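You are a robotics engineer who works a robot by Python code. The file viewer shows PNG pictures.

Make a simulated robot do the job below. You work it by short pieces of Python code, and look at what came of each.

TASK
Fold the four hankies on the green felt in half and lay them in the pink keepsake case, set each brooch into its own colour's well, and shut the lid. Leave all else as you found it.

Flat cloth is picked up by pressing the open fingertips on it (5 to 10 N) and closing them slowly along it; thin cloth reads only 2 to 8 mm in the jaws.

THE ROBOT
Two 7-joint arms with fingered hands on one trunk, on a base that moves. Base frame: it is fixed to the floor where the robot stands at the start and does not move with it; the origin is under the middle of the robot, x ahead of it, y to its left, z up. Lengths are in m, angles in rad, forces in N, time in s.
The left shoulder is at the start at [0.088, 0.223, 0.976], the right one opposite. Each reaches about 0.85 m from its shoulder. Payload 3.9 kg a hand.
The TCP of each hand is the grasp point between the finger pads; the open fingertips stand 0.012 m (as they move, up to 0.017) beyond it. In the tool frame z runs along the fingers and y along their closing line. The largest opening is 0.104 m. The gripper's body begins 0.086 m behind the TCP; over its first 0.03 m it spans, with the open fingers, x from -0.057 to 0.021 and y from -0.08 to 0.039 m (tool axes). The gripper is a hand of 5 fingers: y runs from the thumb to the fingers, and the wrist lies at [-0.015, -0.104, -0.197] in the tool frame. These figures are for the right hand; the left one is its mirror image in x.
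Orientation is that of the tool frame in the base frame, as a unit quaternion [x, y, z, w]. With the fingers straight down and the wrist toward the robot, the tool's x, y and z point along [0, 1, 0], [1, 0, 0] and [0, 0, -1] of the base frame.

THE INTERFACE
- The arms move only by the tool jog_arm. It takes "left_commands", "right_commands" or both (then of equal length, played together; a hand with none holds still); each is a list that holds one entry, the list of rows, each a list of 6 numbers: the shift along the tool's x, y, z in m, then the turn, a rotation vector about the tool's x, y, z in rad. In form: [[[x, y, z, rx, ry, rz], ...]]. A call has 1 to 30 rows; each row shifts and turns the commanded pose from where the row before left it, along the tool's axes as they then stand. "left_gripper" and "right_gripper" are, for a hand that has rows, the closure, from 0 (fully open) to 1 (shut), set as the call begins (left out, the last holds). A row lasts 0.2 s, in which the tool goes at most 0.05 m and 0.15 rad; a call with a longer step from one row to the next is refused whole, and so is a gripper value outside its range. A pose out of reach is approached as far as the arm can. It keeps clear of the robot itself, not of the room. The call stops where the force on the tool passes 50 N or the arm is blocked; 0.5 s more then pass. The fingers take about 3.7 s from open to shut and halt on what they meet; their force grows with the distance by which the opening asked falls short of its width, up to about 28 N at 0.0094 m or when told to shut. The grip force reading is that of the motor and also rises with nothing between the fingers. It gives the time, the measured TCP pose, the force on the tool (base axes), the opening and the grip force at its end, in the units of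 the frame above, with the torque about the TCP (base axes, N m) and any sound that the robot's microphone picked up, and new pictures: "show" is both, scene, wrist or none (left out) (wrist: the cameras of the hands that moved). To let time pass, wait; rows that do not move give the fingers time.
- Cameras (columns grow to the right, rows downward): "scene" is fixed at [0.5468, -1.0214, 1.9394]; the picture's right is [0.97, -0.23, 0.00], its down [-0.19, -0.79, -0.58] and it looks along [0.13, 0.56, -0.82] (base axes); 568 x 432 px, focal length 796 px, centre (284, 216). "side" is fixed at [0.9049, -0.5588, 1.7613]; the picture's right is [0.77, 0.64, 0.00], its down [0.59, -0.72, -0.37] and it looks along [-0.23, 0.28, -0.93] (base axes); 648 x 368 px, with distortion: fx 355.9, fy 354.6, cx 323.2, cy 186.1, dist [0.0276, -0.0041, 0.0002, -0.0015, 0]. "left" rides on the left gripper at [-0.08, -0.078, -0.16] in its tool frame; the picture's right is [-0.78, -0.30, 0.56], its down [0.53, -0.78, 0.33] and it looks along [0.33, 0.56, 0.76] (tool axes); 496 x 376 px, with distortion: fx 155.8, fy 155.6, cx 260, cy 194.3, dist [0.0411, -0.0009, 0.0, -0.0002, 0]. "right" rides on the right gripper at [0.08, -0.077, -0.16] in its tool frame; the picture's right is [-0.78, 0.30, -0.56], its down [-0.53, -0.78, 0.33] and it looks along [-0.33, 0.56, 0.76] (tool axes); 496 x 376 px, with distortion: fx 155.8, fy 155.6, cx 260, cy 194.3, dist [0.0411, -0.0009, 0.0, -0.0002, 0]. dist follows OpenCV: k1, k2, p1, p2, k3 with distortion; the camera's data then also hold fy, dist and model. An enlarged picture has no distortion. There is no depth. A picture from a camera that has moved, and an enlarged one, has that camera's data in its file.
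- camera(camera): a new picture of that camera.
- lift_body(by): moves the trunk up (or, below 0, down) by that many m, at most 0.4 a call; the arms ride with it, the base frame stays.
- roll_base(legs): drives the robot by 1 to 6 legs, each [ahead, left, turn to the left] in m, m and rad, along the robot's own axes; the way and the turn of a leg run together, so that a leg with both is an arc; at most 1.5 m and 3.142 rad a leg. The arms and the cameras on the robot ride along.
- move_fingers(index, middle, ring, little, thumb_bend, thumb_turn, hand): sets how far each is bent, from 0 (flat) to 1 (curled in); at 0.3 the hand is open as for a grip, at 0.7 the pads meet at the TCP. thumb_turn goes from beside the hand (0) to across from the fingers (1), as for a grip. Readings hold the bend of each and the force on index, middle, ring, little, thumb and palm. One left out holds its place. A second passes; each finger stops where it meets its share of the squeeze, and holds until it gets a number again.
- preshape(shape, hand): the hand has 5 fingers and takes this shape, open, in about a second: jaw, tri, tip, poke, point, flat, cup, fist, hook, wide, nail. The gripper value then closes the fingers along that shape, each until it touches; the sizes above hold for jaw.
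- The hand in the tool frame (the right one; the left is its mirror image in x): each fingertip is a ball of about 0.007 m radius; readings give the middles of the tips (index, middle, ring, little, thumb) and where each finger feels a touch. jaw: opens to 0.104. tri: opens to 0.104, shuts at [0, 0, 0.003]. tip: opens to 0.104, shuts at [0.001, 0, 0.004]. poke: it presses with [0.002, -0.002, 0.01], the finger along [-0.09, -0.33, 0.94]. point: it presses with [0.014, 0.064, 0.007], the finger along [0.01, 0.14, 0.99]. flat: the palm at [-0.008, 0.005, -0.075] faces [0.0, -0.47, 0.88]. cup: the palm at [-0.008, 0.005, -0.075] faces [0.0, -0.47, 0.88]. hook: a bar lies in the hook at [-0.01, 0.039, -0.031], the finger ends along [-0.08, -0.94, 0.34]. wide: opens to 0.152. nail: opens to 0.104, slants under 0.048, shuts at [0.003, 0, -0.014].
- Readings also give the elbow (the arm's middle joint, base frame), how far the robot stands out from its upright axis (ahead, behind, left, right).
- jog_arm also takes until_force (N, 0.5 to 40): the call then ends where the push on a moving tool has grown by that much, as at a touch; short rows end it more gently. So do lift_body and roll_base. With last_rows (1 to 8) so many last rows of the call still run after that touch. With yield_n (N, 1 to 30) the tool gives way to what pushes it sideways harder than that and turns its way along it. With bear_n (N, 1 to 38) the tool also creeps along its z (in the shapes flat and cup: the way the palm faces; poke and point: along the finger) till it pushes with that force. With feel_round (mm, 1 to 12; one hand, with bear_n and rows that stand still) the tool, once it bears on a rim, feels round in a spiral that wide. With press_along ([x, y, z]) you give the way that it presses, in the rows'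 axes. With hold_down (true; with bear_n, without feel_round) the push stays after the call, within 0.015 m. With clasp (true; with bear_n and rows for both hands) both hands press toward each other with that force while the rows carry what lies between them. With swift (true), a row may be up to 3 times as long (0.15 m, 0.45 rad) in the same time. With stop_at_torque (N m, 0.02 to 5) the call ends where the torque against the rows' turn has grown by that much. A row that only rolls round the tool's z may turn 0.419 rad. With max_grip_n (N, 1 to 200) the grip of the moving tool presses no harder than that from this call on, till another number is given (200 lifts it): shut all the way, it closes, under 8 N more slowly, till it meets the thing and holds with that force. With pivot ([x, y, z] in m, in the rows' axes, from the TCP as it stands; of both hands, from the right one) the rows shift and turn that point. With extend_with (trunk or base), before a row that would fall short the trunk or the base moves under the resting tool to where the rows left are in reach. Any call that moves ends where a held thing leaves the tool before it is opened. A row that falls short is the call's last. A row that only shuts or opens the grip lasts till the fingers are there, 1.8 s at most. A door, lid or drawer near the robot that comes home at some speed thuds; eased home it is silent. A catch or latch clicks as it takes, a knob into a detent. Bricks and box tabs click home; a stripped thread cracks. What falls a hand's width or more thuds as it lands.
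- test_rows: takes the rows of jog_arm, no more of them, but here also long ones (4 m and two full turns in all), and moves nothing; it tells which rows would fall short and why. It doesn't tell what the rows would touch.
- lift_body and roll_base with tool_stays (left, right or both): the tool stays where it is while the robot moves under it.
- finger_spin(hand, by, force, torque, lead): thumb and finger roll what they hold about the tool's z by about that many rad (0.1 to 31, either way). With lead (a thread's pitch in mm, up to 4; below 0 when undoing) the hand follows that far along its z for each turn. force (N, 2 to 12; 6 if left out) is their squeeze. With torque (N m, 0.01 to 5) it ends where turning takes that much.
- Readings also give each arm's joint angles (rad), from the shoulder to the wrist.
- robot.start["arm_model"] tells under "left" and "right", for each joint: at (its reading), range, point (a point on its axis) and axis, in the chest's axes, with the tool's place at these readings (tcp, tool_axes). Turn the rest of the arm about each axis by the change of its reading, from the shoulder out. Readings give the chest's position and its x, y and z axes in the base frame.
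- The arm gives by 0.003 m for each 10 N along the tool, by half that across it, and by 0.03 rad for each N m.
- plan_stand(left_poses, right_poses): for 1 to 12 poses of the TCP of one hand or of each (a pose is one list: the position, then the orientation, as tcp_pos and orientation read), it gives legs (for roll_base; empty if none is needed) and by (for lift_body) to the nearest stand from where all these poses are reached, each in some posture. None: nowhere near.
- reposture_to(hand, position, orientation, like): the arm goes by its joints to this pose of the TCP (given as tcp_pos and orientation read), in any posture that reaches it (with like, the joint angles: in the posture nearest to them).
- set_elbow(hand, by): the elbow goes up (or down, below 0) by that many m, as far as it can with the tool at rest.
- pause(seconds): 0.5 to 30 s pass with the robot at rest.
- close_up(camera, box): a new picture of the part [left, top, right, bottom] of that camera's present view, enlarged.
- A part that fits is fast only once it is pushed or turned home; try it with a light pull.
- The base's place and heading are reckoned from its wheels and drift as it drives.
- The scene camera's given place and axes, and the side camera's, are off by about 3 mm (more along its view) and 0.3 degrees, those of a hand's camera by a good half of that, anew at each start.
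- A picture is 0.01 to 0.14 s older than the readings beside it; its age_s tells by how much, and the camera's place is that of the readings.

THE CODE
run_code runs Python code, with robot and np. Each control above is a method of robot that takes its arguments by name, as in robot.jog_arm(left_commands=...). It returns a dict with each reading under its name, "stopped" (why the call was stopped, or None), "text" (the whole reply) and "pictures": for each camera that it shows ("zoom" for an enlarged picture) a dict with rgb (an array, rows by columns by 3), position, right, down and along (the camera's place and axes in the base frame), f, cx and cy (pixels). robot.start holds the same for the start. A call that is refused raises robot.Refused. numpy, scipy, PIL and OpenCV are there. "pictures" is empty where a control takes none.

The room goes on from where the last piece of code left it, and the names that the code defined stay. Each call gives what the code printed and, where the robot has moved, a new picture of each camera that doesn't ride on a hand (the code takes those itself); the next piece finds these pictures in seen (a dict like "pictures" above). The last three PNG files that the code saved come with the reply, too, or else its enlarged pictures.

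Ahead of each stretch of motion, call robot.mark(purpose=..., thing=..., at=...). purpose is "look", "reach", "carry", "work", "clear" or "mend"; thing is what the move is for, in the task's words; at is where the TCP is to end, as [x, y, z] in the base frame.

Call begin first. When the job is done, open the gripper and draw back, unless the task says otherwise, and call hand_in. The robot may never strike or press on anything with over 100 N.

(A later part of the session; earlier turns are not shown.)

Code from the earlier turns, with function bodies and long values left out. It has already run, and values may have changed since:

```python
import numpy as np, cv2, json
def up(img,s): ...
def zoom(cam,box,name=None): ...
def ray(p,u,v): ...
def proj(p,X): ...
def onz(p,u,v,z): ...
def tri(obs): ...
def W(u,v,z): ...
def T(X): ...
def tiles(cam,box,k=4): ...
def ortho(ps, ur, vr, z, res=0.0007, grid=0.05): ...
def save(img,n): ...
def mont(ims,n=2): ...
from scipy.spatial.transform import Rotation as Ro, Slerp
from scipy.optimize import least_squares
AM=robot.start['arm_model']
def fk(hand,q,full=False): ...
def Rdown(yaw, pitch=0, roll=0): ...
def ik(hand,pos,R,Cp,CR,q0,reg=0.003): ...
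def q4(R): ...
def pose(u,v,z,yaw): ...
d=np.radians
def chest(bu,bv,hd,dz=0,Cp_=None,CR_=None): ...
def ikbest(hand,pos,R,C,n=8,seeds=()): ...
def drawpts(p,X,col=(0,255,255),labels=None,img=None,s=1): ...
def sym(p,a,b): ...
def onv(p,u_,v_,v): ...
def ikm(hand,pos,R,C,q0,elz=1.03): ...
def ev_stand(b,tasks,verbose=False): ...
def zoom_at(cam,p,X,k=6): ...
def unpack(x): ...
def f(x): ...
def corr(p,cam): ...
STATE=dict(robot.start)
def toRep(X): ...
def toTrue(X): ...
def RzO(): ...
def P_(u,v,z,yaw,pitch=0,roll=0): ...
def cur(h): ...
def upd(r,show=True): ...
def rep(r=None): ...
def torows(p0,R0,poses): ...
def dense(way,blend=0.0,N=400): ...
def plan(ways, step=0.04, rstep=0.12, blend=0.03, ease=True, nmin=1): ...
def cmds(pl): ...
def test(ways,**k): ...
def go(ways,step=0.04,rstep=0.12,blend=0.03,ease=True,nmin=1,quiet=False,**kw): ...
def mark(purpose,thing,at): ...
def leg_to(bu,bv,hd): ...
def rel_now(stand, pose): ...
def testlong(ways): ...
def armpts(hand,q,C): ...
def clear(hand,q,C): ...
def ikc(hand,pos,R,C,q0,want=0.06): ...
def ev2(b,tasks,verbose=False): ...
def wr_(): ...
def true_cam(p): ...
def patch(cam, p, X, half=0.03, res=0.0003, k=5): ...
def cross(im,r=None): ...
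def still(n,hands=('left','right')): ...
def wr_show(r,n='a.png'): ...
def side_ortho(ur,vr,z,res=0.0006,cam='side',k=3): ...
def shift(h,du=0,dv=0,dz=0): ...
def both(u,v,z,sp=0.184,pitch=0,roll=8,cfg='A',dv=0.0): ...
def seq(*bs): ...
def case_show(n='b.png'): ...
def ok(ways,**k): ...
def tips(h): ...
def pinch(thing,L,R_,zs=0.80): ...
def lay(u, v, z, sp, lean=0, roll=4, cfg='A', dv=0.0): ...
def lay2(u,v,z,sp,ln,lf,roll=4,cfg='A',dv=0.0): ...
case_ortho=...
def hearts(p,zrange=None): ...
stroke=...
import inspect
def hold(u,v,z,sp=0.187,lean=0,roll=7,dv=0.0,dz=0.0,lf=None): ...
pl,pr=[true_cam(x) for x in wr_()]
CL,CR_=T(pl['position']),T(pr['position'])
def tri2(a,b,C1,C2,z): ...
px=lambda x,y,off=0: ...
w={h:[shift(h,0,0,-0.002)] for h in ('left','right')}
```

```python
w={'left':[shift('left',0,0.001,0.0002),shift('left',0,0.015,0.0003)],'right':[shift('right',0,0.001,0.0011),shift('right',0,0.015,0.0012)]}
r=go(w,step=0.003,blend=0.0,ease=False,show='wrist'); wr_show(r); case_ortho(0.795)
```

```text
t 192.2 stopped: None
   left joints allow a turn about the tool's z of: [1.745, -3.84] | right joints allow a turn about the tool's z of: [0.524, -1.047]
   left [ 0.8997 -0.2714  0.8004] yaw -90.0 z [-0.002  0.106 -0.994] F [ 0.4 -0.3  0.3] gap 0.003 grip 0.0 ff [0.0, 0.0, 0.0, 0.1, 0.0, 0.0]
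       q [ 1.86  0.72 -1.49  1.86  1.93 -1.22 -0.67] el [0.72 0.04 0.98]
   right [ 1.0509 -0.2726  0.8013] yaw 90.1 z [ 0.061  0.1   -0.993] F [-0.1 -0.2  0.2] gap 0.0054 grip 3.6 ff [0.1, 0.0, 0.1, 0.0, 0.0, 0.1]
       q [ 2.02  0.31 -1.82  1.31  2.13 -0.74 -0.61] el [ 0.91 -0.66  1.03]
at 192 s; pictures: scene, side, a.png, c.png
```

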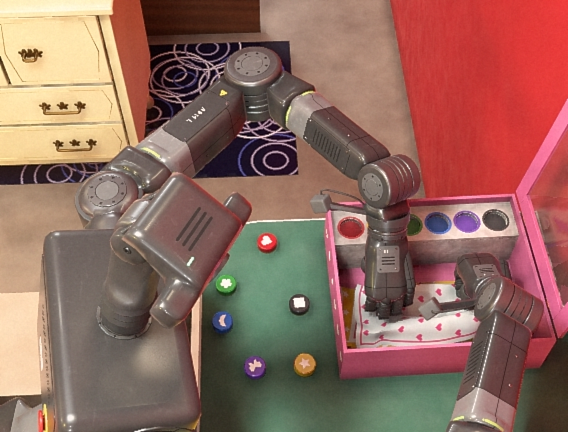

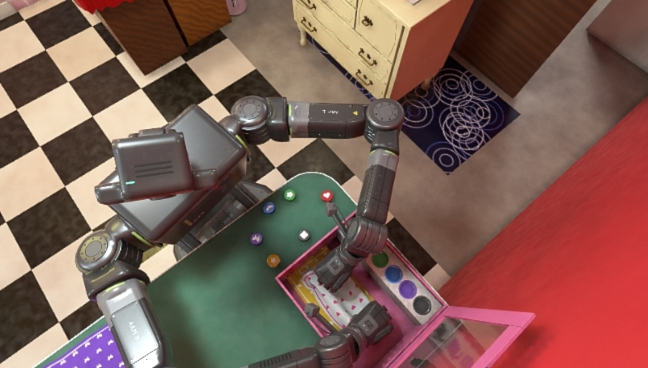

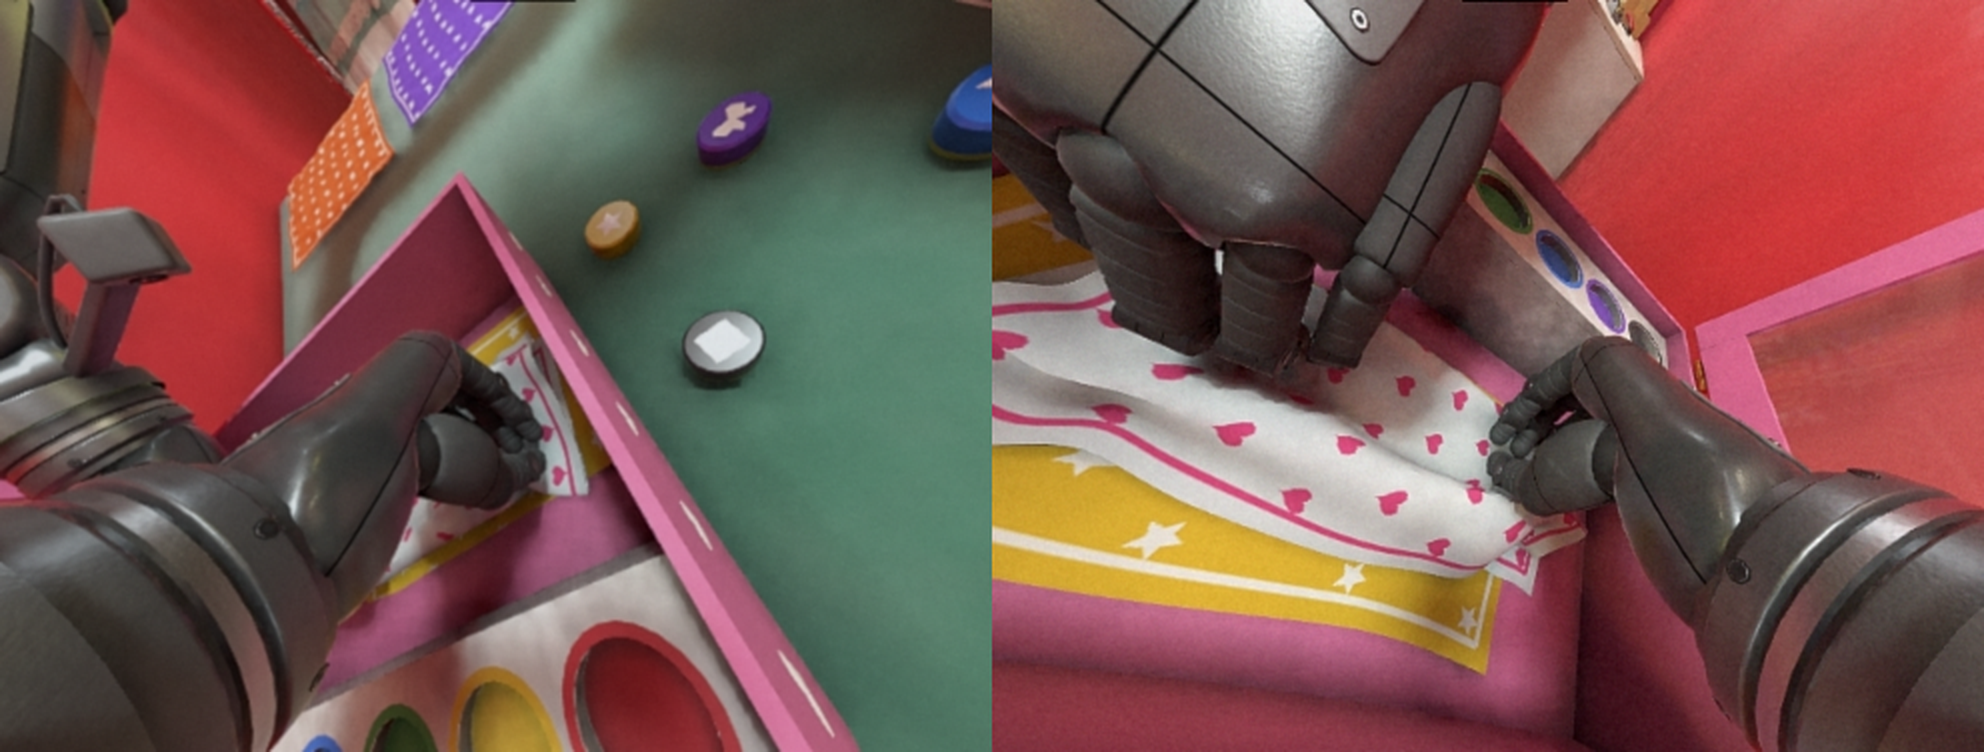

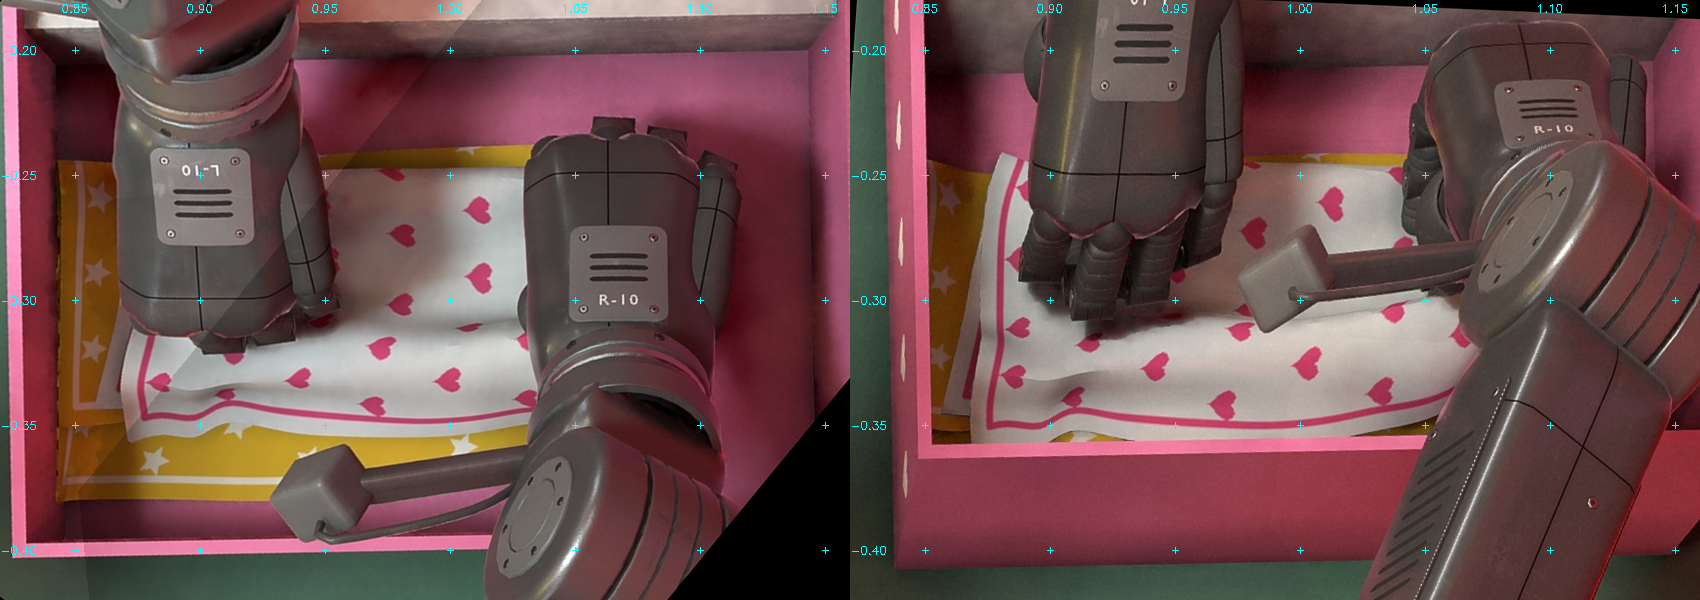

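```python
w={'left':[shift('left',0,0.010,0.0)],'right':[shift('right',0,0.013,0.0)]}
r=go(w,step=0.003,blend=0.0,ease=False,show='wrist')
mark('clear','white hanky',toTrue(cur('right')[0])+[0,0,0.13])
w={h:[shift(h,0,0.0,0.004),shift(h,0,-0.002,0.012)] for h in ('left','right')}
go(w,step=0.004,blend=0.0,ease=False,left_gripper=0.85,right_gripper=0.85,quiet=True)
w=seq(hold(0.90,-0.27,0.85,sp=0.155,lean=-4,roll=3),hold(0.88,-0.30,0.95,sp=0.19,lean=0,roll=4))
r=go(w,step=0.03,show='wrist'); wr_show(r); case_ortho(0.795)
```

```text
t 193.1 stopped: stopped in row 3 (right hand): the held thing left the tool; the commanded pose is now the measured one
   left joints allow a turn about the tool's z of: [1.745, -3.84] | right joints allow a turn about the tool's z of: [0.349, -1.047] | stopped in row 3 (right hand): the held thing left the tool; the commanded pose is now the measured one
   left [ 0.8995 -0.2679  0.8005] yaw -90.0 z [-0.002  0.106 -0.994] F [ 0.  -0.2  0.3] gap 0.0045 grip 0.1 ff [0.0, 0.0, 0.0, 0.0, 0.1, 0.0]
       q [ 1.86  0.73 -1.49  1.86  1.94 -1.23 -0.68] el [0.72 0.04 0.98]
   right [ 1.0507 -0.2677  0.8013] yaw 90.1 z [ 0.061  0.102 -0.993] F [ 0.1 -0.1  1.2] gap 0.0019 grip 0.0 ff [0.0, 0.0, 0.0, 0.1, 0.0, 0.0]
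       q [ 2.02  0.3  -1.82  1.3   2.13 -0.74 -0.61] el [ 0.91 -0.66  1.03]
t 196.5 stopped: None
   left joints allow a turn about the tool's z of: [2.269, -4.014] | right joints allow a turn about the tool's z of: [2.094, -0.524]
   left [ 0.88   -0.2998  0.9505] yaw -90.1 z [ 0.002 -0.002 -1.   ] F [ 0.1  0.  -0.1] gap 0.0157 grip 0.0 ff [0.1, 0.1, 0.1, 0.0, 0.1, 0.0]
       q [ 2.08  0.68 -1.31  1.8   2.19 -1.36 -0.55] el [0.72 0.03 1.04]
   right [ 1.0703 -0.3001  0.9501] yaw 90.1 z [ 0.068 -0.001 -0.998] F [ 0.  -0.1  0. ] gap 0.0173 grip 0.1 ff [0.0, 0.0, 0.0, 0.0, 0.0, 0.0]
       q [ 2.25  0.25 -1.74  1.07  2.26 -1.13 -0.64] el [ 0.89 -0.65  1.1 ]
at 197 s; pictures: scene, side, a.png, c.png
```

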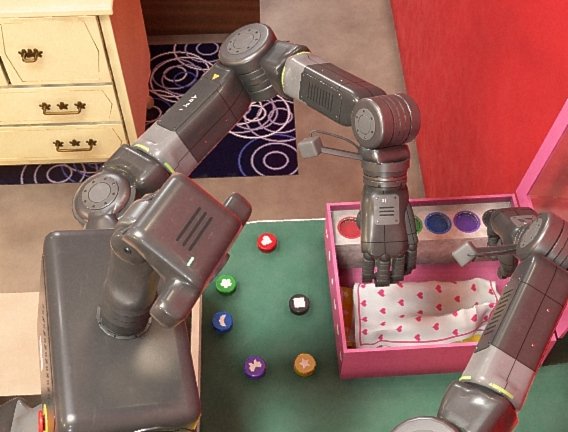

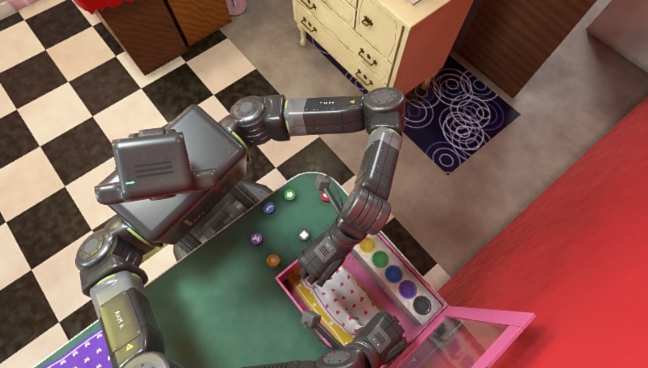

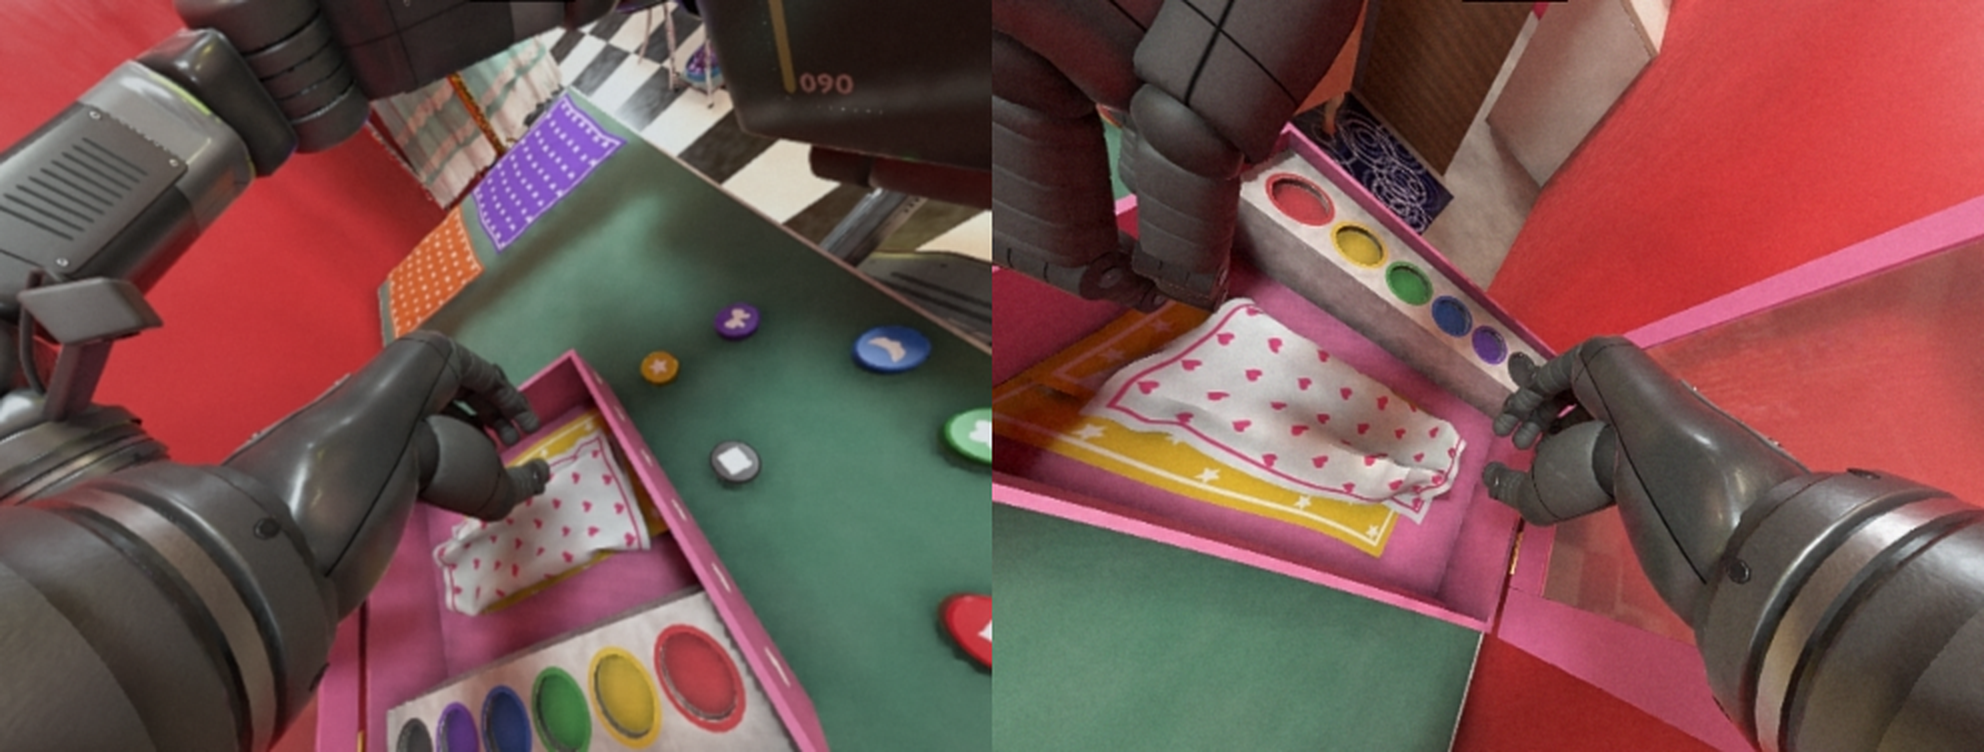

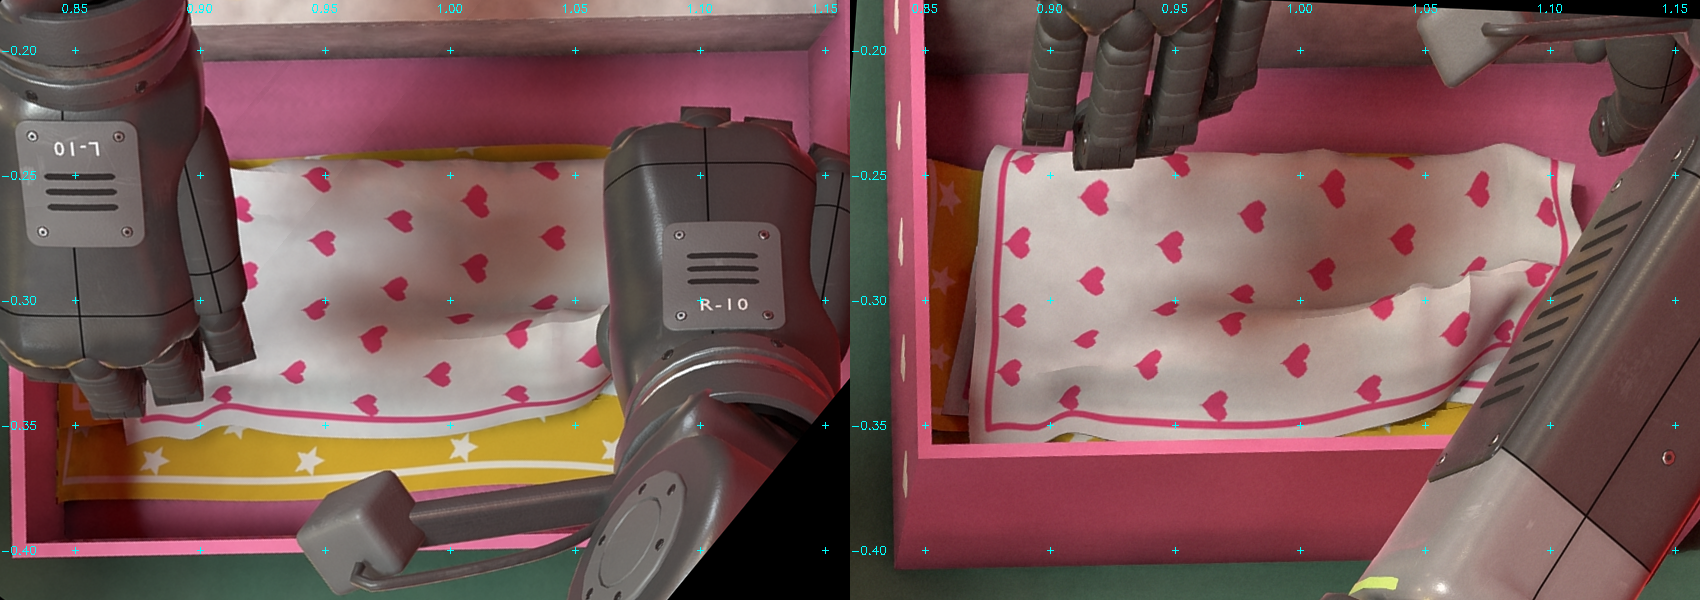

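```python
def tasksA(un,uf,v,cfg='A',zs=(0.793,1.08)):
    if cfg=='A': return [(h,(u,v,z),y,r) for z in zs for h,u,y,r in (('left',un,-90,0),('right',uf,90,-4))]
    return [(h,(u,v,z),y,r) for z in zs for h,u,y,r in (('right',un,90,0),('left',uf,-90,4))]
import time; t0=time.time()
for nm,un,uf,bus in (('purple',0.675,0.86,(0.22,0.30)),('orange',0.958,1.143,(0.44,0.49))):
  for cfg in 'AB':
    for bu in bus:
      for bv,hd in ((-0.75,10),(-0.65,0),(-0.55,-10),(-0.6,-20),(-0.5,-30)):
        m,c=ev2((bu,bv,hd),tasksA(un,uf,-0.764,cfg))
        print(nm,cfg,bu,bv,hd,m.round(2),c.round(3))
print(time.time()-t0)
```

```text
purple A 0.22 -0.75 10 [0.68 0.07 0.45 0.29] [0.059 0.009 0.254 0.064]
purple A 0.22 -0.65 0 [ 0.64  0.55  0.48 -0.  ] [0.059 0.05  0.247 0.128]
purple A 0.22 -0.55 -10 [ 0.59  0.49  0.41 -0.03] [0.059 0.059 0.235 0.122]
purple A 0.22 -0.6 -20 [ 0.6  -0.01  0.4  -0.05] [0.059 0.059 0.205 0.118]
purple A 0.22 -0.5 -30 [ 0.71 -0.04  0.44 -0.09] [0.059 0.059 0.2   0.143]
purple A 0.3 -0.75 10 [0.51 0.02 0.5  0.02] [ 0.059 -0.012  0.232  0.004]
purple A 0.3 -0.65 0 [0.55 0.04 0.54 0.24] [0.059 0.024 0.217 0.054]
purple A 0.3 -0.55 -10 [0.58 0.57 0.46 0.16] [0.059 0.059 0.205 0.118]
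purple A 0.3 -0.6 -20 [ 0.37  0.59  0.47 -0.  ] [0.059 0.059 0.184 0.128]
purple A 0.3 -0.5 -30 [ 0.51  0.35  0.44 -0.04] [0.059 0.059 0.178 0.126]
purple B 0.22 -0.75 10 [ 0.46  0.26  0.02 -0.04] [-0.08   0.059  0.038  0.269]
purple B 0.22 -0.65 0 [ 0.11  0.33  0.02 -0.03] [0.014 0.059 0.05  0.26 ]
purple B 0.22 -0.55 -10 [ 0.29  0.34  0.22 -0.03] [0.054 0.059 0.057 0.25 ]
purple B 0.22 -0.6 -20 [0.28 0.81 0.24 0.36] [0.054 0.059 0.056 0.221]
purple B 0.22 -0.5 -30 [0.54 0.83 0.08 0.24] [0.059 0.059 0.149 0.215]
purple B 0.3 -0.75 10 [0.17 0.53 0.02 0.26] [-0.08   0.059 -0.01   0.236]
purple B 0.3 -0.65 0 [0.02 0.54 0.02 0.28] [-0.035  0.059  0.04   0.216]
purple B 0.3 -0.55 -10 [0.2  0.52 0.05 0.23] [0.037 0.059 0.051 0.204]
purple B 0.3 -0.6 -20 [0.15 0.86 0.05 0.42] [0.028 0.059 0.05  0.181]
purple B 0.3 -0.5 -30 [0.57 0.87 0.2  0.44] [0.058 0.059 0.093 0.177]
orange A 0.44 -0.75 10 [ 0.58  0.43  0.36 -0.02] [0.059 0.025 0.178 0.067]
orange A 0.44 -0.65 0 [ 0.58  0.44  0.37 -0.04] [0.059 0.059 0.157 0.101]
orange A 0.44 -0.55 -10 [ 0.55 -0.02  0.33 -0.07] [0.059 0.059 0.144 0.149]
orange A 0.44 -0.6 -20 [ 0.82 -0.05  0.45 -0.09] [0.059 0.058 0.136 0.127]
orange A 0.44 -0.5 -30 [ 0.87 -0.08  0.45 -0.12] [0.059 0.057 0.135 0.182]
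orange A 0.49 -0.75 10 [0.66 0.38 0.44 0.23] [ 0.059 -0.005  0.153  0.032]
orange A 0.49 -0.65 0 [ 0.63  0.46  0.46 -0.01] [0.059 0.025 0.14  0.112]
orange A 0.49 -0.55 -10 [ 0.58  0.46  0.4  -0.04] [0.059 0.059 0.135 0.148]
orange A 0.49 -0.6 -20 [ 0.64 -0.02  0.43 -0.06] [0.059 0.059 0.135 0.119]
orange A 0.49 -0.5 -30 [ 0.75 -0.05  0.4  -0.09] [0.059 0.059 0.135 0.184]
orange B 0.44 -0.75 10 [ 0.71 -0.03  0.02 -0.07] [-0.072  0.058  0.008  0.178]
orange B 0.44 -0.65 0 [ 0.67 -0.02  0.02 -0.06] [-0.055  0.058  0.005  0.157]
orange B 0.44 -0.55 -10 [ 0.23 -0.02  0.24 -0.06] [0.019 0.058 0.047 0.144]
orange B 0.44 -0.6 -20 [ 0.15  0.67  0.17 -0.03] [0.02  0.059 0.064 0.136]
orange B 0.44 -0.5 -30 [ 0.45  0.66 -0.02 -0.03] [0.059 0.059 0.162 0.135]
orange B 0.49 -0.75 10 [ 0.51  0.16  0.02 -0.04] [-0.08   0.059  0.002  0.153]
orange B 0.49 -0.65 0 [ 0.62  0.27  0.02 -0.04] [-0.056  0.059  0.009  0.14 ]
orange B 0.49 -0.55 -10 [ 0.22  0.28  0.17 -0.04] [-0.007  0.059  0.03   0.135]
orange B 0.49 -0.6 -20 [0.03 0.8  0.07 0.19] [-0.007  0.059  0.038  0.135]
orange B 0.49 -0.5 -30 [ 0.52  0.81  0.04 -0.01] [0.059 0.059 0.125 0.135]
16.232982397079468
at 197 s; pictures: none, as the robot has not moved
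```

```python
print(STATE['trunk travel left (down, up)'],STATE['chest position'],STATE['robot x, y, heading'],STATE['stands out'])
def ev3(b,poses,dz=0,verbose=True):
    C=chest(b[0],b[1],d(b[2]),dz); out=[]
    for hand,(u,v,z,yaw,pitch,roll) in poses:
        q0=np.array(STATE[hand+'_joint angles'])
        q,e,m,c=ikc(hand,W(u,v,z),Rdown(d(yaw),d(pitch),d(roll)),C,q0)
        out.append((m if e<0.002 else -e,c[:3].min()))
        if verbose: print(hand,(u,v,z,yaw,pitch,roll),q.round(2),round(e,3),round(m,2),c.round(3),T(C[1]@fk(hand,q,True)[2][3]+C[0]).round(2))
    return np.array(out)
for b in ((0.30,-0.58,0),(0.28,-0.58,5),(0.3,-0.55,5)):
    print(b); ev3(b,[('left',(0.675,-0.764,0.793,-90,0,0)),('right',(0.86,-0.764,0.793,90,0,-4)),('left',(0.70,-0.70,1.11,-90,0,0)),('right',(0.885,-0.70,1.11,90,0,-4)),('right',(0.885,-0.70,1.11,90,0,-20)),('right',(0.885,-0.6,1.11,90,0,-10))])
for b in ((0.49,-0.58,0),(0.48,-0.6,5),(0.49,-0.55,5)):
    print(b); ev3(b,[('left',(0.958,-0.764,0.793,-90,0,0)),('right',(1.143,-0.764,0.793,90,0,-4)),('left',(0.89,-0.70,1.11,-90,0,0)),('right',(1.075,-0.70,1.11,90,0,-4)),('right',(1.075,-0.70,1.11,90,0,-20)),('right',(1.075,-0.6,1.11,90,0,-10))])
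for b in ((0.46,-0.44,11),(0.47,-0.44,11),(0.48,-0.45,8)):
    print(b); ev3(b,[('left',(0.89,-0.24,1.11,-90,0,0)),('right',(1.075,-0.24,1.11,90,0,-7)),('right',(1.075,-0.4,1.11,90,0,-7)),('right',(1.075,-0.24,1.03,90,0,-7)),('right',(1.075,-0.36,0.875,90,10,-7)),('right',(1.075,-0.262,0.81,90,-8,-4))])
```

```text
[-0.113, 0.279] [0.419, -0.5141, 0.9872] [0.3614, -0.515, -0.003] [0.69, 0.44, 0.49, 0.36]
(0.3, -0.58, 0)
left (0.675, -0.764, 0.793, -90, 0, 0) [ 1.77  0.06 -1.45  1.77  1.42 -1.06  0.16] 0.0 0.46 [0.307 0.364 0.059 0.424] [ 0.71 -0.36  0.95]
right (0.86, -0.764, 0.793, 90, 0, -4) [ 2.25  0.78 -2.15  1.53  2.48 -0.95 -1.24] 0.0 0.39 [0.069 0.027 0.059 0.289] [ 0.61 -1.02  1.06]
left (0.7, -0.7, 1.11, -90, 0, 0) [ 2.33  0.08 -1.09  1.3   2.03 -1.51 -0.09] 0.0 0.48 [0.362 0.428 0.223 0.435] [ 0.67 -0.35  1.13]
right (0.885, -0.7, 1.11, 90, 0, -4) [ 2.32  0.33 -1.23  0.73  2.08 -1.81 -0.89] 0.0 0.2 [0.13  0.158 0.222 0.264] [ 0.66 -0.89  1.12]
right (0.885, -0.7, 1.11, 90, 0, -20) [ 2.26  0.5  -1.15  1.13  1.94 -1.59 -0.84] 0.0 0.41 [0.1   0.105 0.218 0.308] [ 0.65 -0.95  1.1 ]
right (0.885, -0.6, 1.11, 90, 0, -10) [ 2.29  0.19 -1.17  0.82  1.96 -1.65 -0.77] 0.0 0.36 [0.159 0.201 0.22  0.284] [ 0.67 -0.85  1.12]
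(0.28, -0.58, 5)
left (0.675, -0.764, 0.793, -90, 0, 0) [ 1.87 -0.04 -1.55  1.62  1.59 -0.94  0.01] 0.0 0.36 [0.307 0.364 0.059 0.46 ] [ 0.67 -0.36  0.98]
right (0.86, -0.764, 0.793, 90, 0, -4) [ 2.22  0.91 -2.08  1.52  2.39 -1.   -1.2 ] 0.0 0.47 [0.069 0.026 0.059 0.289] [ 0.61 -1.02  1.04]
left (0.7, -0.7, 1.11, -90, 0, 0) [ 2.34 -0.04 -1.11  1.12  2.06 -1.51 -0.23] 0.0 0.36 [0.362 0.428 0.246 0.435] [ 0.63 -0.36  1.14]
right (0.885, -0.7, 1.11, 90, 0, -4) [ 2.33  0.42 -1.26  0.72  2.07 -1.82 -0.9 ] 0.0 0.18 [0.135 0.163 0.222 0.264] [ 0.66 -0.89  1.12]
right (0.885, -0.7, 1.11, 90, 0, -20) [ 2.28  0.59 -1.18  1.12  1.93 -1.61 -0.86] 0.0 0.4 [0.104 0.11  0.218 0.308] [ 0.65 -0.94  1.1 ]
right (0.885, -0.6, 1.11, 90, 0, -10) [ 2.3   0.29 -1.19  0.83  1.95 -1.66 -0.77] 0.0 0.35 [0.163 0.205 0.22  0.284] [ 0.67 -0.85  1.12]
(0.3, -0.55, 5)
left (0.675, -0.764, 0.793, -90, 0, 0) [ 1.91 -0.13 -1.58  1.59  1.58 -0.91  0.08] 0.0 0.27 [0.307 0.364 0.059 0.445] [ 0.69 -0.36  0.99]
right (0.86, -0.764, 0.793, 90, 0, -4) [ 1.85  1.06 -1.52  1.59  2.09 -1.21 -1.07] 0.0 0.78 [0.07  0.025 0.059 0.289] [ 0.6  -1.03  0.98]
left (0.7, -0.7, 1.11, -90, 0, 0) [ 2.37 -0.11 -1.12  1.12  2.05 -1.48 -0.18] 0.0 0.3 [0.362 0.428 0.238 0.435] [ 0.64 -0.35  1.15]
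right (0.885, -0.7, 1.11, 90, 0, -4) [ 2.34  0.54 -1.28  0.87  2.12 -1.82 -0.86] 0.0 0.19 [0.124 0.155 0.213 0.264] [ 0.67 -0.89  1.12]
right (0.885, -0.7, 1.11, 90, 0, -20) [ 2.29  0.69 -1.18  1.22  1.97 -1.63 -0.84] 0.0 0.38 [0.101 0.111 0.209 0.308] [ 0.65 -0.94  1.09]
right (0.885, -0.6, 1.11, 90, 0, -10) [ 2.29  0.41 -1.19  0.99  1.99 -1.66 -0.72] 0.0 0.35 [0.148 0.195 0.21  0.284] [ 0.69 -0.86  1.12]
(0.49, -0.58, 0)
left (0.958, -0.764, 0.793, -90, 0, 0) [ 1.75  0.03 -1.41  1.44  1.58 -1.08 -0.2 ] 0.0 0.43 [0.326 0.364 0.059 0.177] [ 0.9  -0.37  0.95]
right (1.143, -0.764, 0.793, 90, 0, -4) [ 1.64  0.52 -1.03  0.97  1.74 -1.51 -1.19] 0.0 0.49 [0.037 0.098 0.059 0.006] [ 0.86 -0.95  0.92]
left (0.89, -0.7, 1.11, -90, 0, 0) [ 2.33  0.08 -1.09  1.3   2.03 -1.51 -0.09] 0.0 0.48 [0.364 0.428 0.14  0.245] [ 0.86 -0.35  1.13]
right (1.075, -0.7, 1.11, 90, 0, -4) [ 2.32  0.33 -1.23  0.73  2.08 -1.81 -0.89] 0.0 0.2 [0.089 0.158 0.141 0.074] [ 0.85 -0.89  1.12]
right (1.075, -0.7, 1.11, 90, 0, -20) [ 2.15  0.44 -0.91  1.13  1.75 -1.71 -0.81] 0.0 0.29 [0.056 0.121 0.141 0.118] [ 0.86 -0.93  1.08]
right (1.075, -0.6, 1.11, 90, 0, -10) [ 2.29  0.19 -1.17  0.82  1.96 -1.65 -0.77] 0.0 0.36 [0.134 0.201 0.141 0.094] [ 0.86 -0.85  1.12]
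(0.48, -0.6, 5)
left (0.958, -0.764, 0.793, -90, 0, 0) [ 1.76 -0.04 -1.4   1.35  1.63 -1.1  -0.31] 0.0 0.36 [0.326 0.364 0.059 0.177] [ 0.87 -0.38  0.95]
right (1.143, -0.764, 0.793, 90, 0, -4) [ 1.62  0.63 -1.04  1.05  1.76 -1.48 -1.14] 0.0 0.53 [0.025 0.08  0.059 0.006] [ 0.87 -0.97  0.92]
left (0.89, -0.7, 1.11, -90, 0, 0) [ 2.33  0.02 -1.09  1.22  2.06 -1.52 -0.19] 0.0 0.42 [0.364 0.428 0.149 0.245] [ 0.83 -0.36  1.14]
right (1.075, -0.7, 1.11, 90, 0, -4) [ 2.32  0.42 -1.25  0.8   2.07 -1.79 -0.83] 0.0 0.22 [0.077 0.142 0.139 0.074] [ 0.86 -0.91  1.12]
right (1.075, -0.7, 1.11, 90, 0, -20) [ 2.14  0.51 -0.88  1.18  1.72 -1.73 -0.76] 0.0 0.28 [0.056 0.114 0.139 0.118] [ 0.87 -0.94  1.07]
right (1.075, -0.6, 1.11, 90, 0, -10) [ 2.29  0.27 -1.18  0.87  1.94 -1.64 -0.72] 0.0 0.37 [0.127 0.191 0.139 0.094] [ 0.87 -0.86  1.12]
(0.49, -0.55, 5)
left (0.958, -0.764, 0.793, -90, 0, 0) [ 1.78 -0.19 -1.43  1.22  1.63 -1.07 -0.29] 0.0 0.21 [0.326 0.364 0.059 0.177] [ 0.88 -0.37  0.96]
right (1.143, -0.764, 0.793, 90, 0, -4) [ 1.74  0.77 -1.3   1.07  1.99 -1.41 -1.24] 0.0 0.6 [0.03  0.092 0.059 0.006] [ 0.86 -0.96  0.95]
left (0.89, -0.7, 1.11, -90, 0, 0) [ 2.37 -0.11 -1.12  1.12  2.05 -1.48 -0.18] 0.0 0.3 [0.364 0.428 0.146 0.245] [ 0.83 -0.35  1.15]
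right (1.075, -0.7, 1.11, 90, 0, -4) [ 2.34  0.54 -1.28  0.87  2.12 -1.82 -0.86] 0.0 0.19 [0.089 0.155 0.137 0.074] [ 0.86 -0.89  1.12]
right (1.075, -0.7, 1.11, 90, 0, -20) [ 2.19  0.65 -0.99  1.22  1.86 -1.71 -0.81] 0.0 0.3 [0.057 0.122 0.137 0.118] [ 0.86 -0.93  1.08]
right (1.075, -0.6, 1.11, 90, 0, -10) [ 2.29  0.41 -1.19  0.99  1.99 -1.66 -0.72] 0.0 0.35 [0.132 0.195 0.137 0.094] [ 0.88 -0.86  1.12]
(0.46, -0.44, 11)
left (0.89, -0.24, 1.11, -90, 0, 0) [ 2.29  0.56 -1.16  1.29  2.31 -1.79 -0.63] 0.0 0.21 [0.817 0.865 0.169 0.245] [ 0.72 -0.    1.11]
right (1.075, -0.24, 1.11, 90, 0, -7) [ 2.39 -0.25 -1.24  0.13  1.9  -1.54 -0.85] 0.017 0.1 [0.402 0.427 0.138 0.104] [ 0.82 -0.5   1.14]
right (1.075, -0.4, 1.11, 90, 0, -7) [ 2.3   0.26 -1.19  0.75  1.92 -1.67 -0.71] 0.0 0.34 [0.327 0.396 0.138 0.084] [ 0.88 -0.65  1.12]
right (1.075, -0.24, 1.03, 90, 0, -7) [ 2.2  -0.11 -1.19  0.5   1.78 -1.47 -0.71] 0.0 0.29 [0.401 0.427 0.138 0.084] [ 0.87 -0.53  1.09]
right (1.075, -0.36, 0.875, 90, 10, -7) [ 2.02  0.36 -1.49  1.22  1.81 -1.29 -0.56] 0.0 0.72 [0.309 0.371 0.138 0.084] [ 0.91 -0.68  1.03]
right (1.075, -0.262, 0.81, 90, -8, -4) [ 1.79  0.26 -1.4   1.14  1.82 -0.98 -0.62] 0.0 0.66 [0.343 0.405 0.07  0.074] [ 0.91 -0.65  0.96]
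(0.47, -0.44, 11)
left (0.89, -0.24, 1.11, -90, 0, 0) [ 2.29  0.58 -1.14  1.33  2.32 -1.79 -0.6 ] 0.0 0.22 [0.817 0.865 0.164 0.245] [0.73 0.   1.1 ]
right (1.075, -0.24, 1.11, 90, 0, -7) [ 2.39 -0.26 -1.22  0.14  1.89 -1.56 -0.84] 0.013 0.1 [0.398 0.427 0.137 0.098] [ 0.83 -0.49  1.14]
right (1.075, -0.4, 1.11, 90, 0, -7) [ 2.3   0.29 -1.2   0.82  1.93 -1.66 -0.67] 0.0 0.35 [0.319 0.386 0.137 0.084] [ 0.89 -0.66  1.12]
right (1.075, -0.24, 1.03, 90, 0, -7) [ 2.19 -0.06 -1.23  0.61  1.81 -1.45 -0.64] 0.0 0.34 [0.394 0.427 0.137 0.084] [ 0.88 -0.55  1.09]
right (1.075, -0.36, 0.875, 90, 10, -7) [ 2.03  0.38 -1.51  1.27  1.82 -1.28 -0.52] 0.0 0.73 [0.306 0.365 0.137 0.084] [ 0.91 -0.69  1.03]
right (1.075, -0.262, 0.81, 90, -8, -4) [ 1.81  0.28 -1.45  1.19  1.83 -0.94 -0.59] 0.0 0.68 [0.339 0.398 0.07  0.074] [ 0.92 -0.65  0.97]
(0.48, -0.45, 8)
left (0.89, -0.24, 1.11, -90, 0, 0) [ 2.3   0.69 -1.14  1.41  2.34 -1.8  -0.56] 0.0 0.21 [0.817 0.852 0.154 0.245] [0.74 0.01 1.1 ]
right (1.075, -0.24, 1.11, 90, 0, -7) [ 2.4  -0.32 -1.21  0.13  1.9  -1.53 -0.83] 0.018 0.08 [0.384 0.41  0.137 0.104] [ 0.83 -0.5   1.14]
right (1.075, -0.4, 1.11, 90, 0, -7) [ 2.3   0.2  -1.18  0.78  1.93 -1.65 -0.67] 0.0 0.36 [0.317 0.384 0.137 0.084] [ 0.89 -0.67  1.13]
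right (1.075, -0.24, 1.03, 90, 0, -7) [ 2.22 -0.19 -1.22  0.48  1.83 -1.44 -0.7 ] 0.0 0.21 [0.384 0.41  0.137 0.084] [ 0.87 -0.54  1.1 ]
right (1.075, -0.36, 0.875, 90, 10, -7) [ 2.03  0.28 -1.5   1.23  1.82 -1.27 -0.52] 0.0 0.68 [0.305 0.364 0.137 0.084] [ 0.91 -0.69  1.03]
right (1.075, -0.262, 0.81, 90, -8, -4) [ 1.87  0.18 -1.56  1.14  1.94 -0.88 -0.62] 0.0 0.58 [0.336 0.397 0.07  0.074] [ 0.92 -0.65  0.98]
at 197 s; pictures: none, as the robot has not moved
```

```python
def follow(hand,q,C,poses,n=8):
    q=np.array(q,float); lo,hi=np.array(AM[hand]['range']).T; out=[]
    for (pos,R) in poses:
        pc=C[1].T@(pos-C[0]); Rc=C[1].T@R; p0,a0=fk(hand,q); sl=Slerp([0,1],Ro.from_matrix([a0,Rc]))
        for s_ in np.linspace(0,1,n+1)[1:]:
            pt=p0+(pc-p0)*s_; Rt=sl(s_).as_matrix(); qq=q.copy()
            def f(x):
                p,a=fk(hand,x); return np.r_[p-pt,0.2*Ro.from_matrix(a@Rt.T).as_rotvec(),0.004*(x-qq)]
            s=least_squares(f,np.clip(q,lo+.021,hi-.021),bounds=(lo+0.02,hi-0.02),max_nfev=12); q=s.x
        out.append((q.copy(),np.linalg.norm(s.fun[:6])))
    return out
def PT(u,v,z,yaw,pitch=0,roll=0): return (W(u,v,z),Rdown(d(yaw),d(pitch),d(roll)))
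C=chest(0.46,-0.44,d(11))
print(follow('right',[2.37,0.28,-1.7,0.94,2.29,-1.31,-0.72],C,[PT(1.0807,-0.2427,0.8957,90,0,-7)])[0][0].round(2))
def pred(b,hand,ps):
    C=chest(b[0],b[1],d(b[2]))
    for p,(q,e) in zip(ps,follow(hand,STATE[hand+'_joint angles'],C,[PT(*p) for p in ps])):
        lo,hi=np.array(AM[hand]['range']).T
        print(b,hand,p,q.round(2),'e',round(e,3),'m',round(np.min(np.minimum(q-lo,hi-q)),2),clear(hand,q,C).round(3),T(C[1]@fk(hand,q,True)[2][3]+C[0]).round(2))
for b in ((0.22,-0.56,0),(0.20,-0.58,5),(0.24,-0.52,5),(0.22,-0.54,11)):
    pred(b,'right',[(0.86,-0.764,0.9,90,0,-5),(0.86,-0.764,0.793,90,0,-5),(0.82,-0.6,1.11,90,0,-10)]); pred(b,'left',[(0.675,-0.764,0.793,-90,0,0)])
for b in ((0.46,-0.58,0),(0.46,-0.60,5),(0.48,-0.55,5),(0.48,-0.56,11)):
    pred(b,'right',[(1.14,-0.764,0.88,90,0,-7),(1.14,-0.764,0.793,90,0,-7),(1.075,-0.55,1.11,90,0,-10)]); pred(b,'left',[(0.956,-0.764,0.793,-90,0,0)])
```

```text
[ 2.15  0.08 -1.77  0.92  2.21 -1.03 -0.68]
(0.22, -0.56, 0) right (0.86, -0.764, 0.9, 90, 0, -5) [ 2.12  0.61 -1.69  0.98  2.31 -1.42 -1.24] e 0.0 m 0.55 [0.107 0.094 0.166 0.292] [ 0.57 -0.96  1.05]
(0.22, -0.56, 0) right (0.86, -0.764, 0.793, 90, 0, -5) [ 1.95  0.66 -1.72  1.08  2.27 -1.23 -1.31] e 0.0 m 0.59 [0.103 0.081 0.059 0.292] [ 0.57 -0.97  1.  ]
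(0.22, -0.56, 0) right (0.82, -0.6, 1.11, 90, 0, -10) [ 2.45  0.22 -1.61  0.73  2.36 -1.54 -0.94] e 0.0 m 0.46 [0.233 0.215 0.281 0.35 ] [ 0.57 -0.83  1.16]
(0.22, -0.56, 0) left (0.675, -0.764, 0.793, -90, 0, 0) [ 1.92 -0.01 -1.61  1.42  1.75 -0.9  -0.17] e 0.0 m 0.39 [0.307 0.364 0.059 0.46 ] [ 0.63 -0.36  1.  ]
(0.2, -0.58, 5) right (0.86, -0.764, 0.9, 90, 0, -5) [ 2.13  0.68 -1.71  0.99  2.3  -1.4  -1.21] e 0.0 m 0.56 [0.105 0.087 0.166 0.292] [ 0.57 -0.96  1.05]
(0.2, -0.58, 5) right (0.86, -0.764, 0.793, 90, 0, -5) [ 1.96  0.73 -1.74  1.08  2.27 -1.22 -1.29] e 0.0 m 0.59 [0.099 0.074 0.059 0.292] [ 0.57 -0.98  1.  ]
(0.2, -0.58, 5) right (0.82, -0.6, 1.11, 90, 0, -10) [ 2.45  0.26 -1.64  0.7   2.34 -1.55 -0.93] e 0.0 m 0.46 [0.231 0.214 0.281 0.35 ] [ 0.57 -0.84  1.16]
(0.2, -0.58, 5) left (0.675, -0.764, 0.793, -90, 0, 0) [ 1.9  -0.09 -1.59  1.3   1.82 -0.94 -0.33] e 0.0 m 0.31 [0.307 0.364 0.059 0.46 ] [ 0.59 -0.37  0.99]
(0.24, -0.52, 5) right (0.86, -0.764, 0.9, 90, 0, -5) [ 2.17  0.89 -1.72  1.18  2.29 -1.43 -1.22] e 0.0 m 0.57 [0.106 0.092 0.166 0.292] [ 0.57 -0.96  1.04]
(0.24, -0.52, 5) right (0.86, -0.764, 0.793, 90, 0, -5) [ 1.99  0.93 -1.76  1.26  2.27 -1.23 -1.32] e 0.0 m 0.59 [0.103 0.082 0.059 0.292] [ 0.57 -0.97  1.  ]
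(0.24, -0.52, 5) right (0.82, -0.6, 1.11, 90, 0, -10) [ 2.5   0.51 -1.63  1.04  2.34 -1.52 -0.84] e 0.0 m 0.46 [0.204 0.192 0.26  0.349] [ 0.59 -0.86  1.15]
(0.24, -0.52, 5) left (0.675, -0.764, 0.793, -90, 0, 0) [ 1.93 -0.25 -1.61  1.25  1.78 -0.9  -0.2 ] e 0.0 m 0.15 [0.307 0.364 0.059 0.46 ] [ 0.62 -0.36  1.  ]
(0.22, -0.54, 11) right (0.86, -0.764, 0.9, 90, 0, -5) [ 2.2   0.99 -1.75  1.2   2.27 -1.42 -1.19] e 0.0 m 0.59 [0.103 0.084 0.166 0.292] [ 0.58 -0.97  1.04]
(0.22, -0.54, 11) right (0.86, -0.764, 0.793, 90, 0, -5) [ 2.02  1.03 -1.79  1.28  2.26 -1.21 -1.3 ] e 0.0 m 0.6 [0.099 0.075 0.059 0.292] [ 0.57 -0.98  1.  ]
(0.22, -0.54, 11) right (0.82, -0.6, 1.11, 90, 0, -10) [ 2.52  0.59 -1.66  1.05  2.31 -1.52 -0.81] e 0.0 m 0.45 [0.197 0.187 0.257 0.349] [ 0.59 -0.86  1.15]
(0.22, -0.54, 11) left (0.675, -0.764, 0.793, -90, 0, 0) [ 1.9  -0.35 -1.58  1.1   1.85 -0.95 -0.38] e 0.0 m 0.05 [0.307 0.364 0.059 0.46 ] [ 0.58 -0.38  0.99]
(0.46, -0.58, 0) right (1.14, -0.764, 0.88, 90, 0, -7) [ 2.06  0.47 -1.68  0.76  2.3  -1.41 -1.34] e 0.0 m 0.56 [0.045 0.116 0.146 0.019] [ 0.84 -0.93  1.04]
(0.46, -0.58, 0) right (1.14, -0.764, 0.793, 90, 0, -7) [ 1.92  0.51 -1.7   0.84  2.28 -1.26 -1.39] e 0.0 m 0.58 [0.034 0.104 0.059 0.019] [ 0.84 -0.95  1.  ]
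(0.46, -0.58, 0) right (1.075, -0.55, 1.11, 90, 0, -10) [ 2.43 -0.08 -1.61  0.34  2.36 -1.61 -1.01] e 0.0 m 0.3 [0.216 0.267 0.15  0.095] [ 0.82 -0.76  1.15]
(0.46, -0.58, 0) left (0.956, -0.764, 0.793, -90, 0, 0) [ 1.89  0.01 -1.58  1.31  1.81 -0.95 -0.33] e 0.0 m 0.42 [0.325 0.364 0.059 0.179] [ 0.87 -0.37  0.99]
(0.46, -0.6, 5) right (1.14, -0.764, 0.88, 90, 0, -7) [ 2.09  0.62 -1.71  0.94  2.28 -1.34 -1.25] e 0.0 m 0.58 [0.018 0.084 0.143 0.019] [ 0.85 -0.97  1.04]
(0.46, -0.6, 5) right (1.14, -0.764, 0.793, 90, 0, -7) [ 1.95  0.65 -1.72  1.    2.26 -1.2  -1.31] e 0.0 m 0.6 [0.01  0.075 0.059 0.019] [ 0.85 -0.98  1.  ]
(0.46, -0.6, 5) right (1.075, -0.55, 1.11, 90, 0, -10) [ 2.45  0.08 -1.63  0.57  2.34 -1.52 -0.89] e 0.0 m 0.48 [0.177 0.251 0.143 0.095] [ 0.83 -0.8   1.16]
(0.46, -0.6, 5) left (0.956, -0.764, 0.793, -90, 0, 0) [ 1.88 -0.05 -1.57  1.26  1.85 -0.98 -0.41] e 0.0 m 0.35 [0.325 0.364 0.059 0.179] [ 0.85 -0.38  0.99]
(0.48, -0.55, 5) right (1.14, -0.764, 0.88, 90, 0, -7) [ 2.1   0.76 -1.71  1.03  2.28 -1.37 -1.28] e 0.0 m 0.58 [0.028 0.096 0.139 0.019] [ 0.84 -0.95  1.04]
(0.48, -0.55, 5) right (1.14, -0.764, 0.793, 90, 0, -7) [ 1.96  0.79 -1.73  1.1   2.27 -1.22 -1.35] e 0.0 m 0.59 [0.02  0.087 0.059 0.019] [ 0.84 -0.96  1.  ]
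(0.48, -0.55, 5) right (1.075, -0.55, 1.11, 90, 0, -10) [ 2.48  0.3  -1.64  0.87  2.34 -1.48 -0.82] e 0.0 m 0.49 [0.159 0.23  0.139 0.094] [ 0.85 -0.82  1.16]
(0.48, -0.55, 5) left (0.956, -0.764, 0.793, -90, 0, 0) [ 1.9  -0.19 -1.59  1.18  1.83 -0.95 -0.35] e 0.0 m 0.21 [0.325 0.364 0.059 0.179] [ 0.87 -0.37  0.99]
(0.48, -0.56, 11) right (1.14, -0.764, 0.88, 90, 0, -7) [ 2.15  0.94 -1.75  1.17  2.26 -1.34 -1.22] e 0.0 m 0.6 [0.013 0.077 0.136 0.019] [ 0.85 -0.97  1.04]
(0.48, -0.56, 11) right (1.14, -0.764, 0.793, 90, 0, -7) [ 2.    0.97 -1.78  1.23  2.25 -1.18 -1.3 ] e 0.0 m 0.61 [0.007 0.07  0.059 0.019] [ 0.85 -0.98  1.  ]
(0.48, -0.56, 11) right (1.075, -0.55, 1.11, 90, 0, -10) [ 2.51  0.45 -1.66  1.01  2.31 -1.45 -0.74] e 0.0 m 0.46 [0.144 0.211 0.136 0.094] [ 0.86 -0.84  1.16]
(0.48, -0.56, 11) left (0.956, -0.764, 0.793, -90, 0, 0) [ 1.89 -0.31 -1.57  1.08  1.87 -0.98 -0.45] e 0.0 m 0.09 [0.325 0.364 0.059 0.179] [ 0.84 -0.39  0.99]
at 197 s; pictures: none, as the robot has not moved
```

```python
S3=(0.455,-0.555,0)
mark('reach','orange hanky',W(1.14,-0.766,0.793))
r=upd(robot.roll_base(legs=[leg_to(*S3)]))
l,r_=wr_(); up(np.hstack([l['rgb'],r_['rgb']]),2).save('a.png')
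```

```text
t 198.2 stopped: None
   left [ 0.8991 -0.4927  0.9501] yaw -100.8 z [ 0.002  0.    -1.   ] F [ 0.2  0.  -0.2] gap 0.0158 grip 0.1 ff [0.0, 0.0, 0.0, 0.0, 0.0, 0.0]
       q [ 2.08  0.68 -1.31  1.8   2.19 -1.36 -0.55] el [ 0.8  -0.14  1.04]
   right [ 1.0858 -0.5285  0.9502] yaw 79.5 z [ 0.066 -0.012 -0.998] F [-0.1 -0.1 -0.2] gap 0.0173 grip 0.0 ff [0.0, 0.0, 0.0, 0.1, 0.0, 0.0]
       q [ 2.25  0.25 -1.74  1.07  2.26 -1.13 -0.64] el [ 0.85 -0.84  1.1 ]
at 198 s; pictures: scene, side, a.png
```

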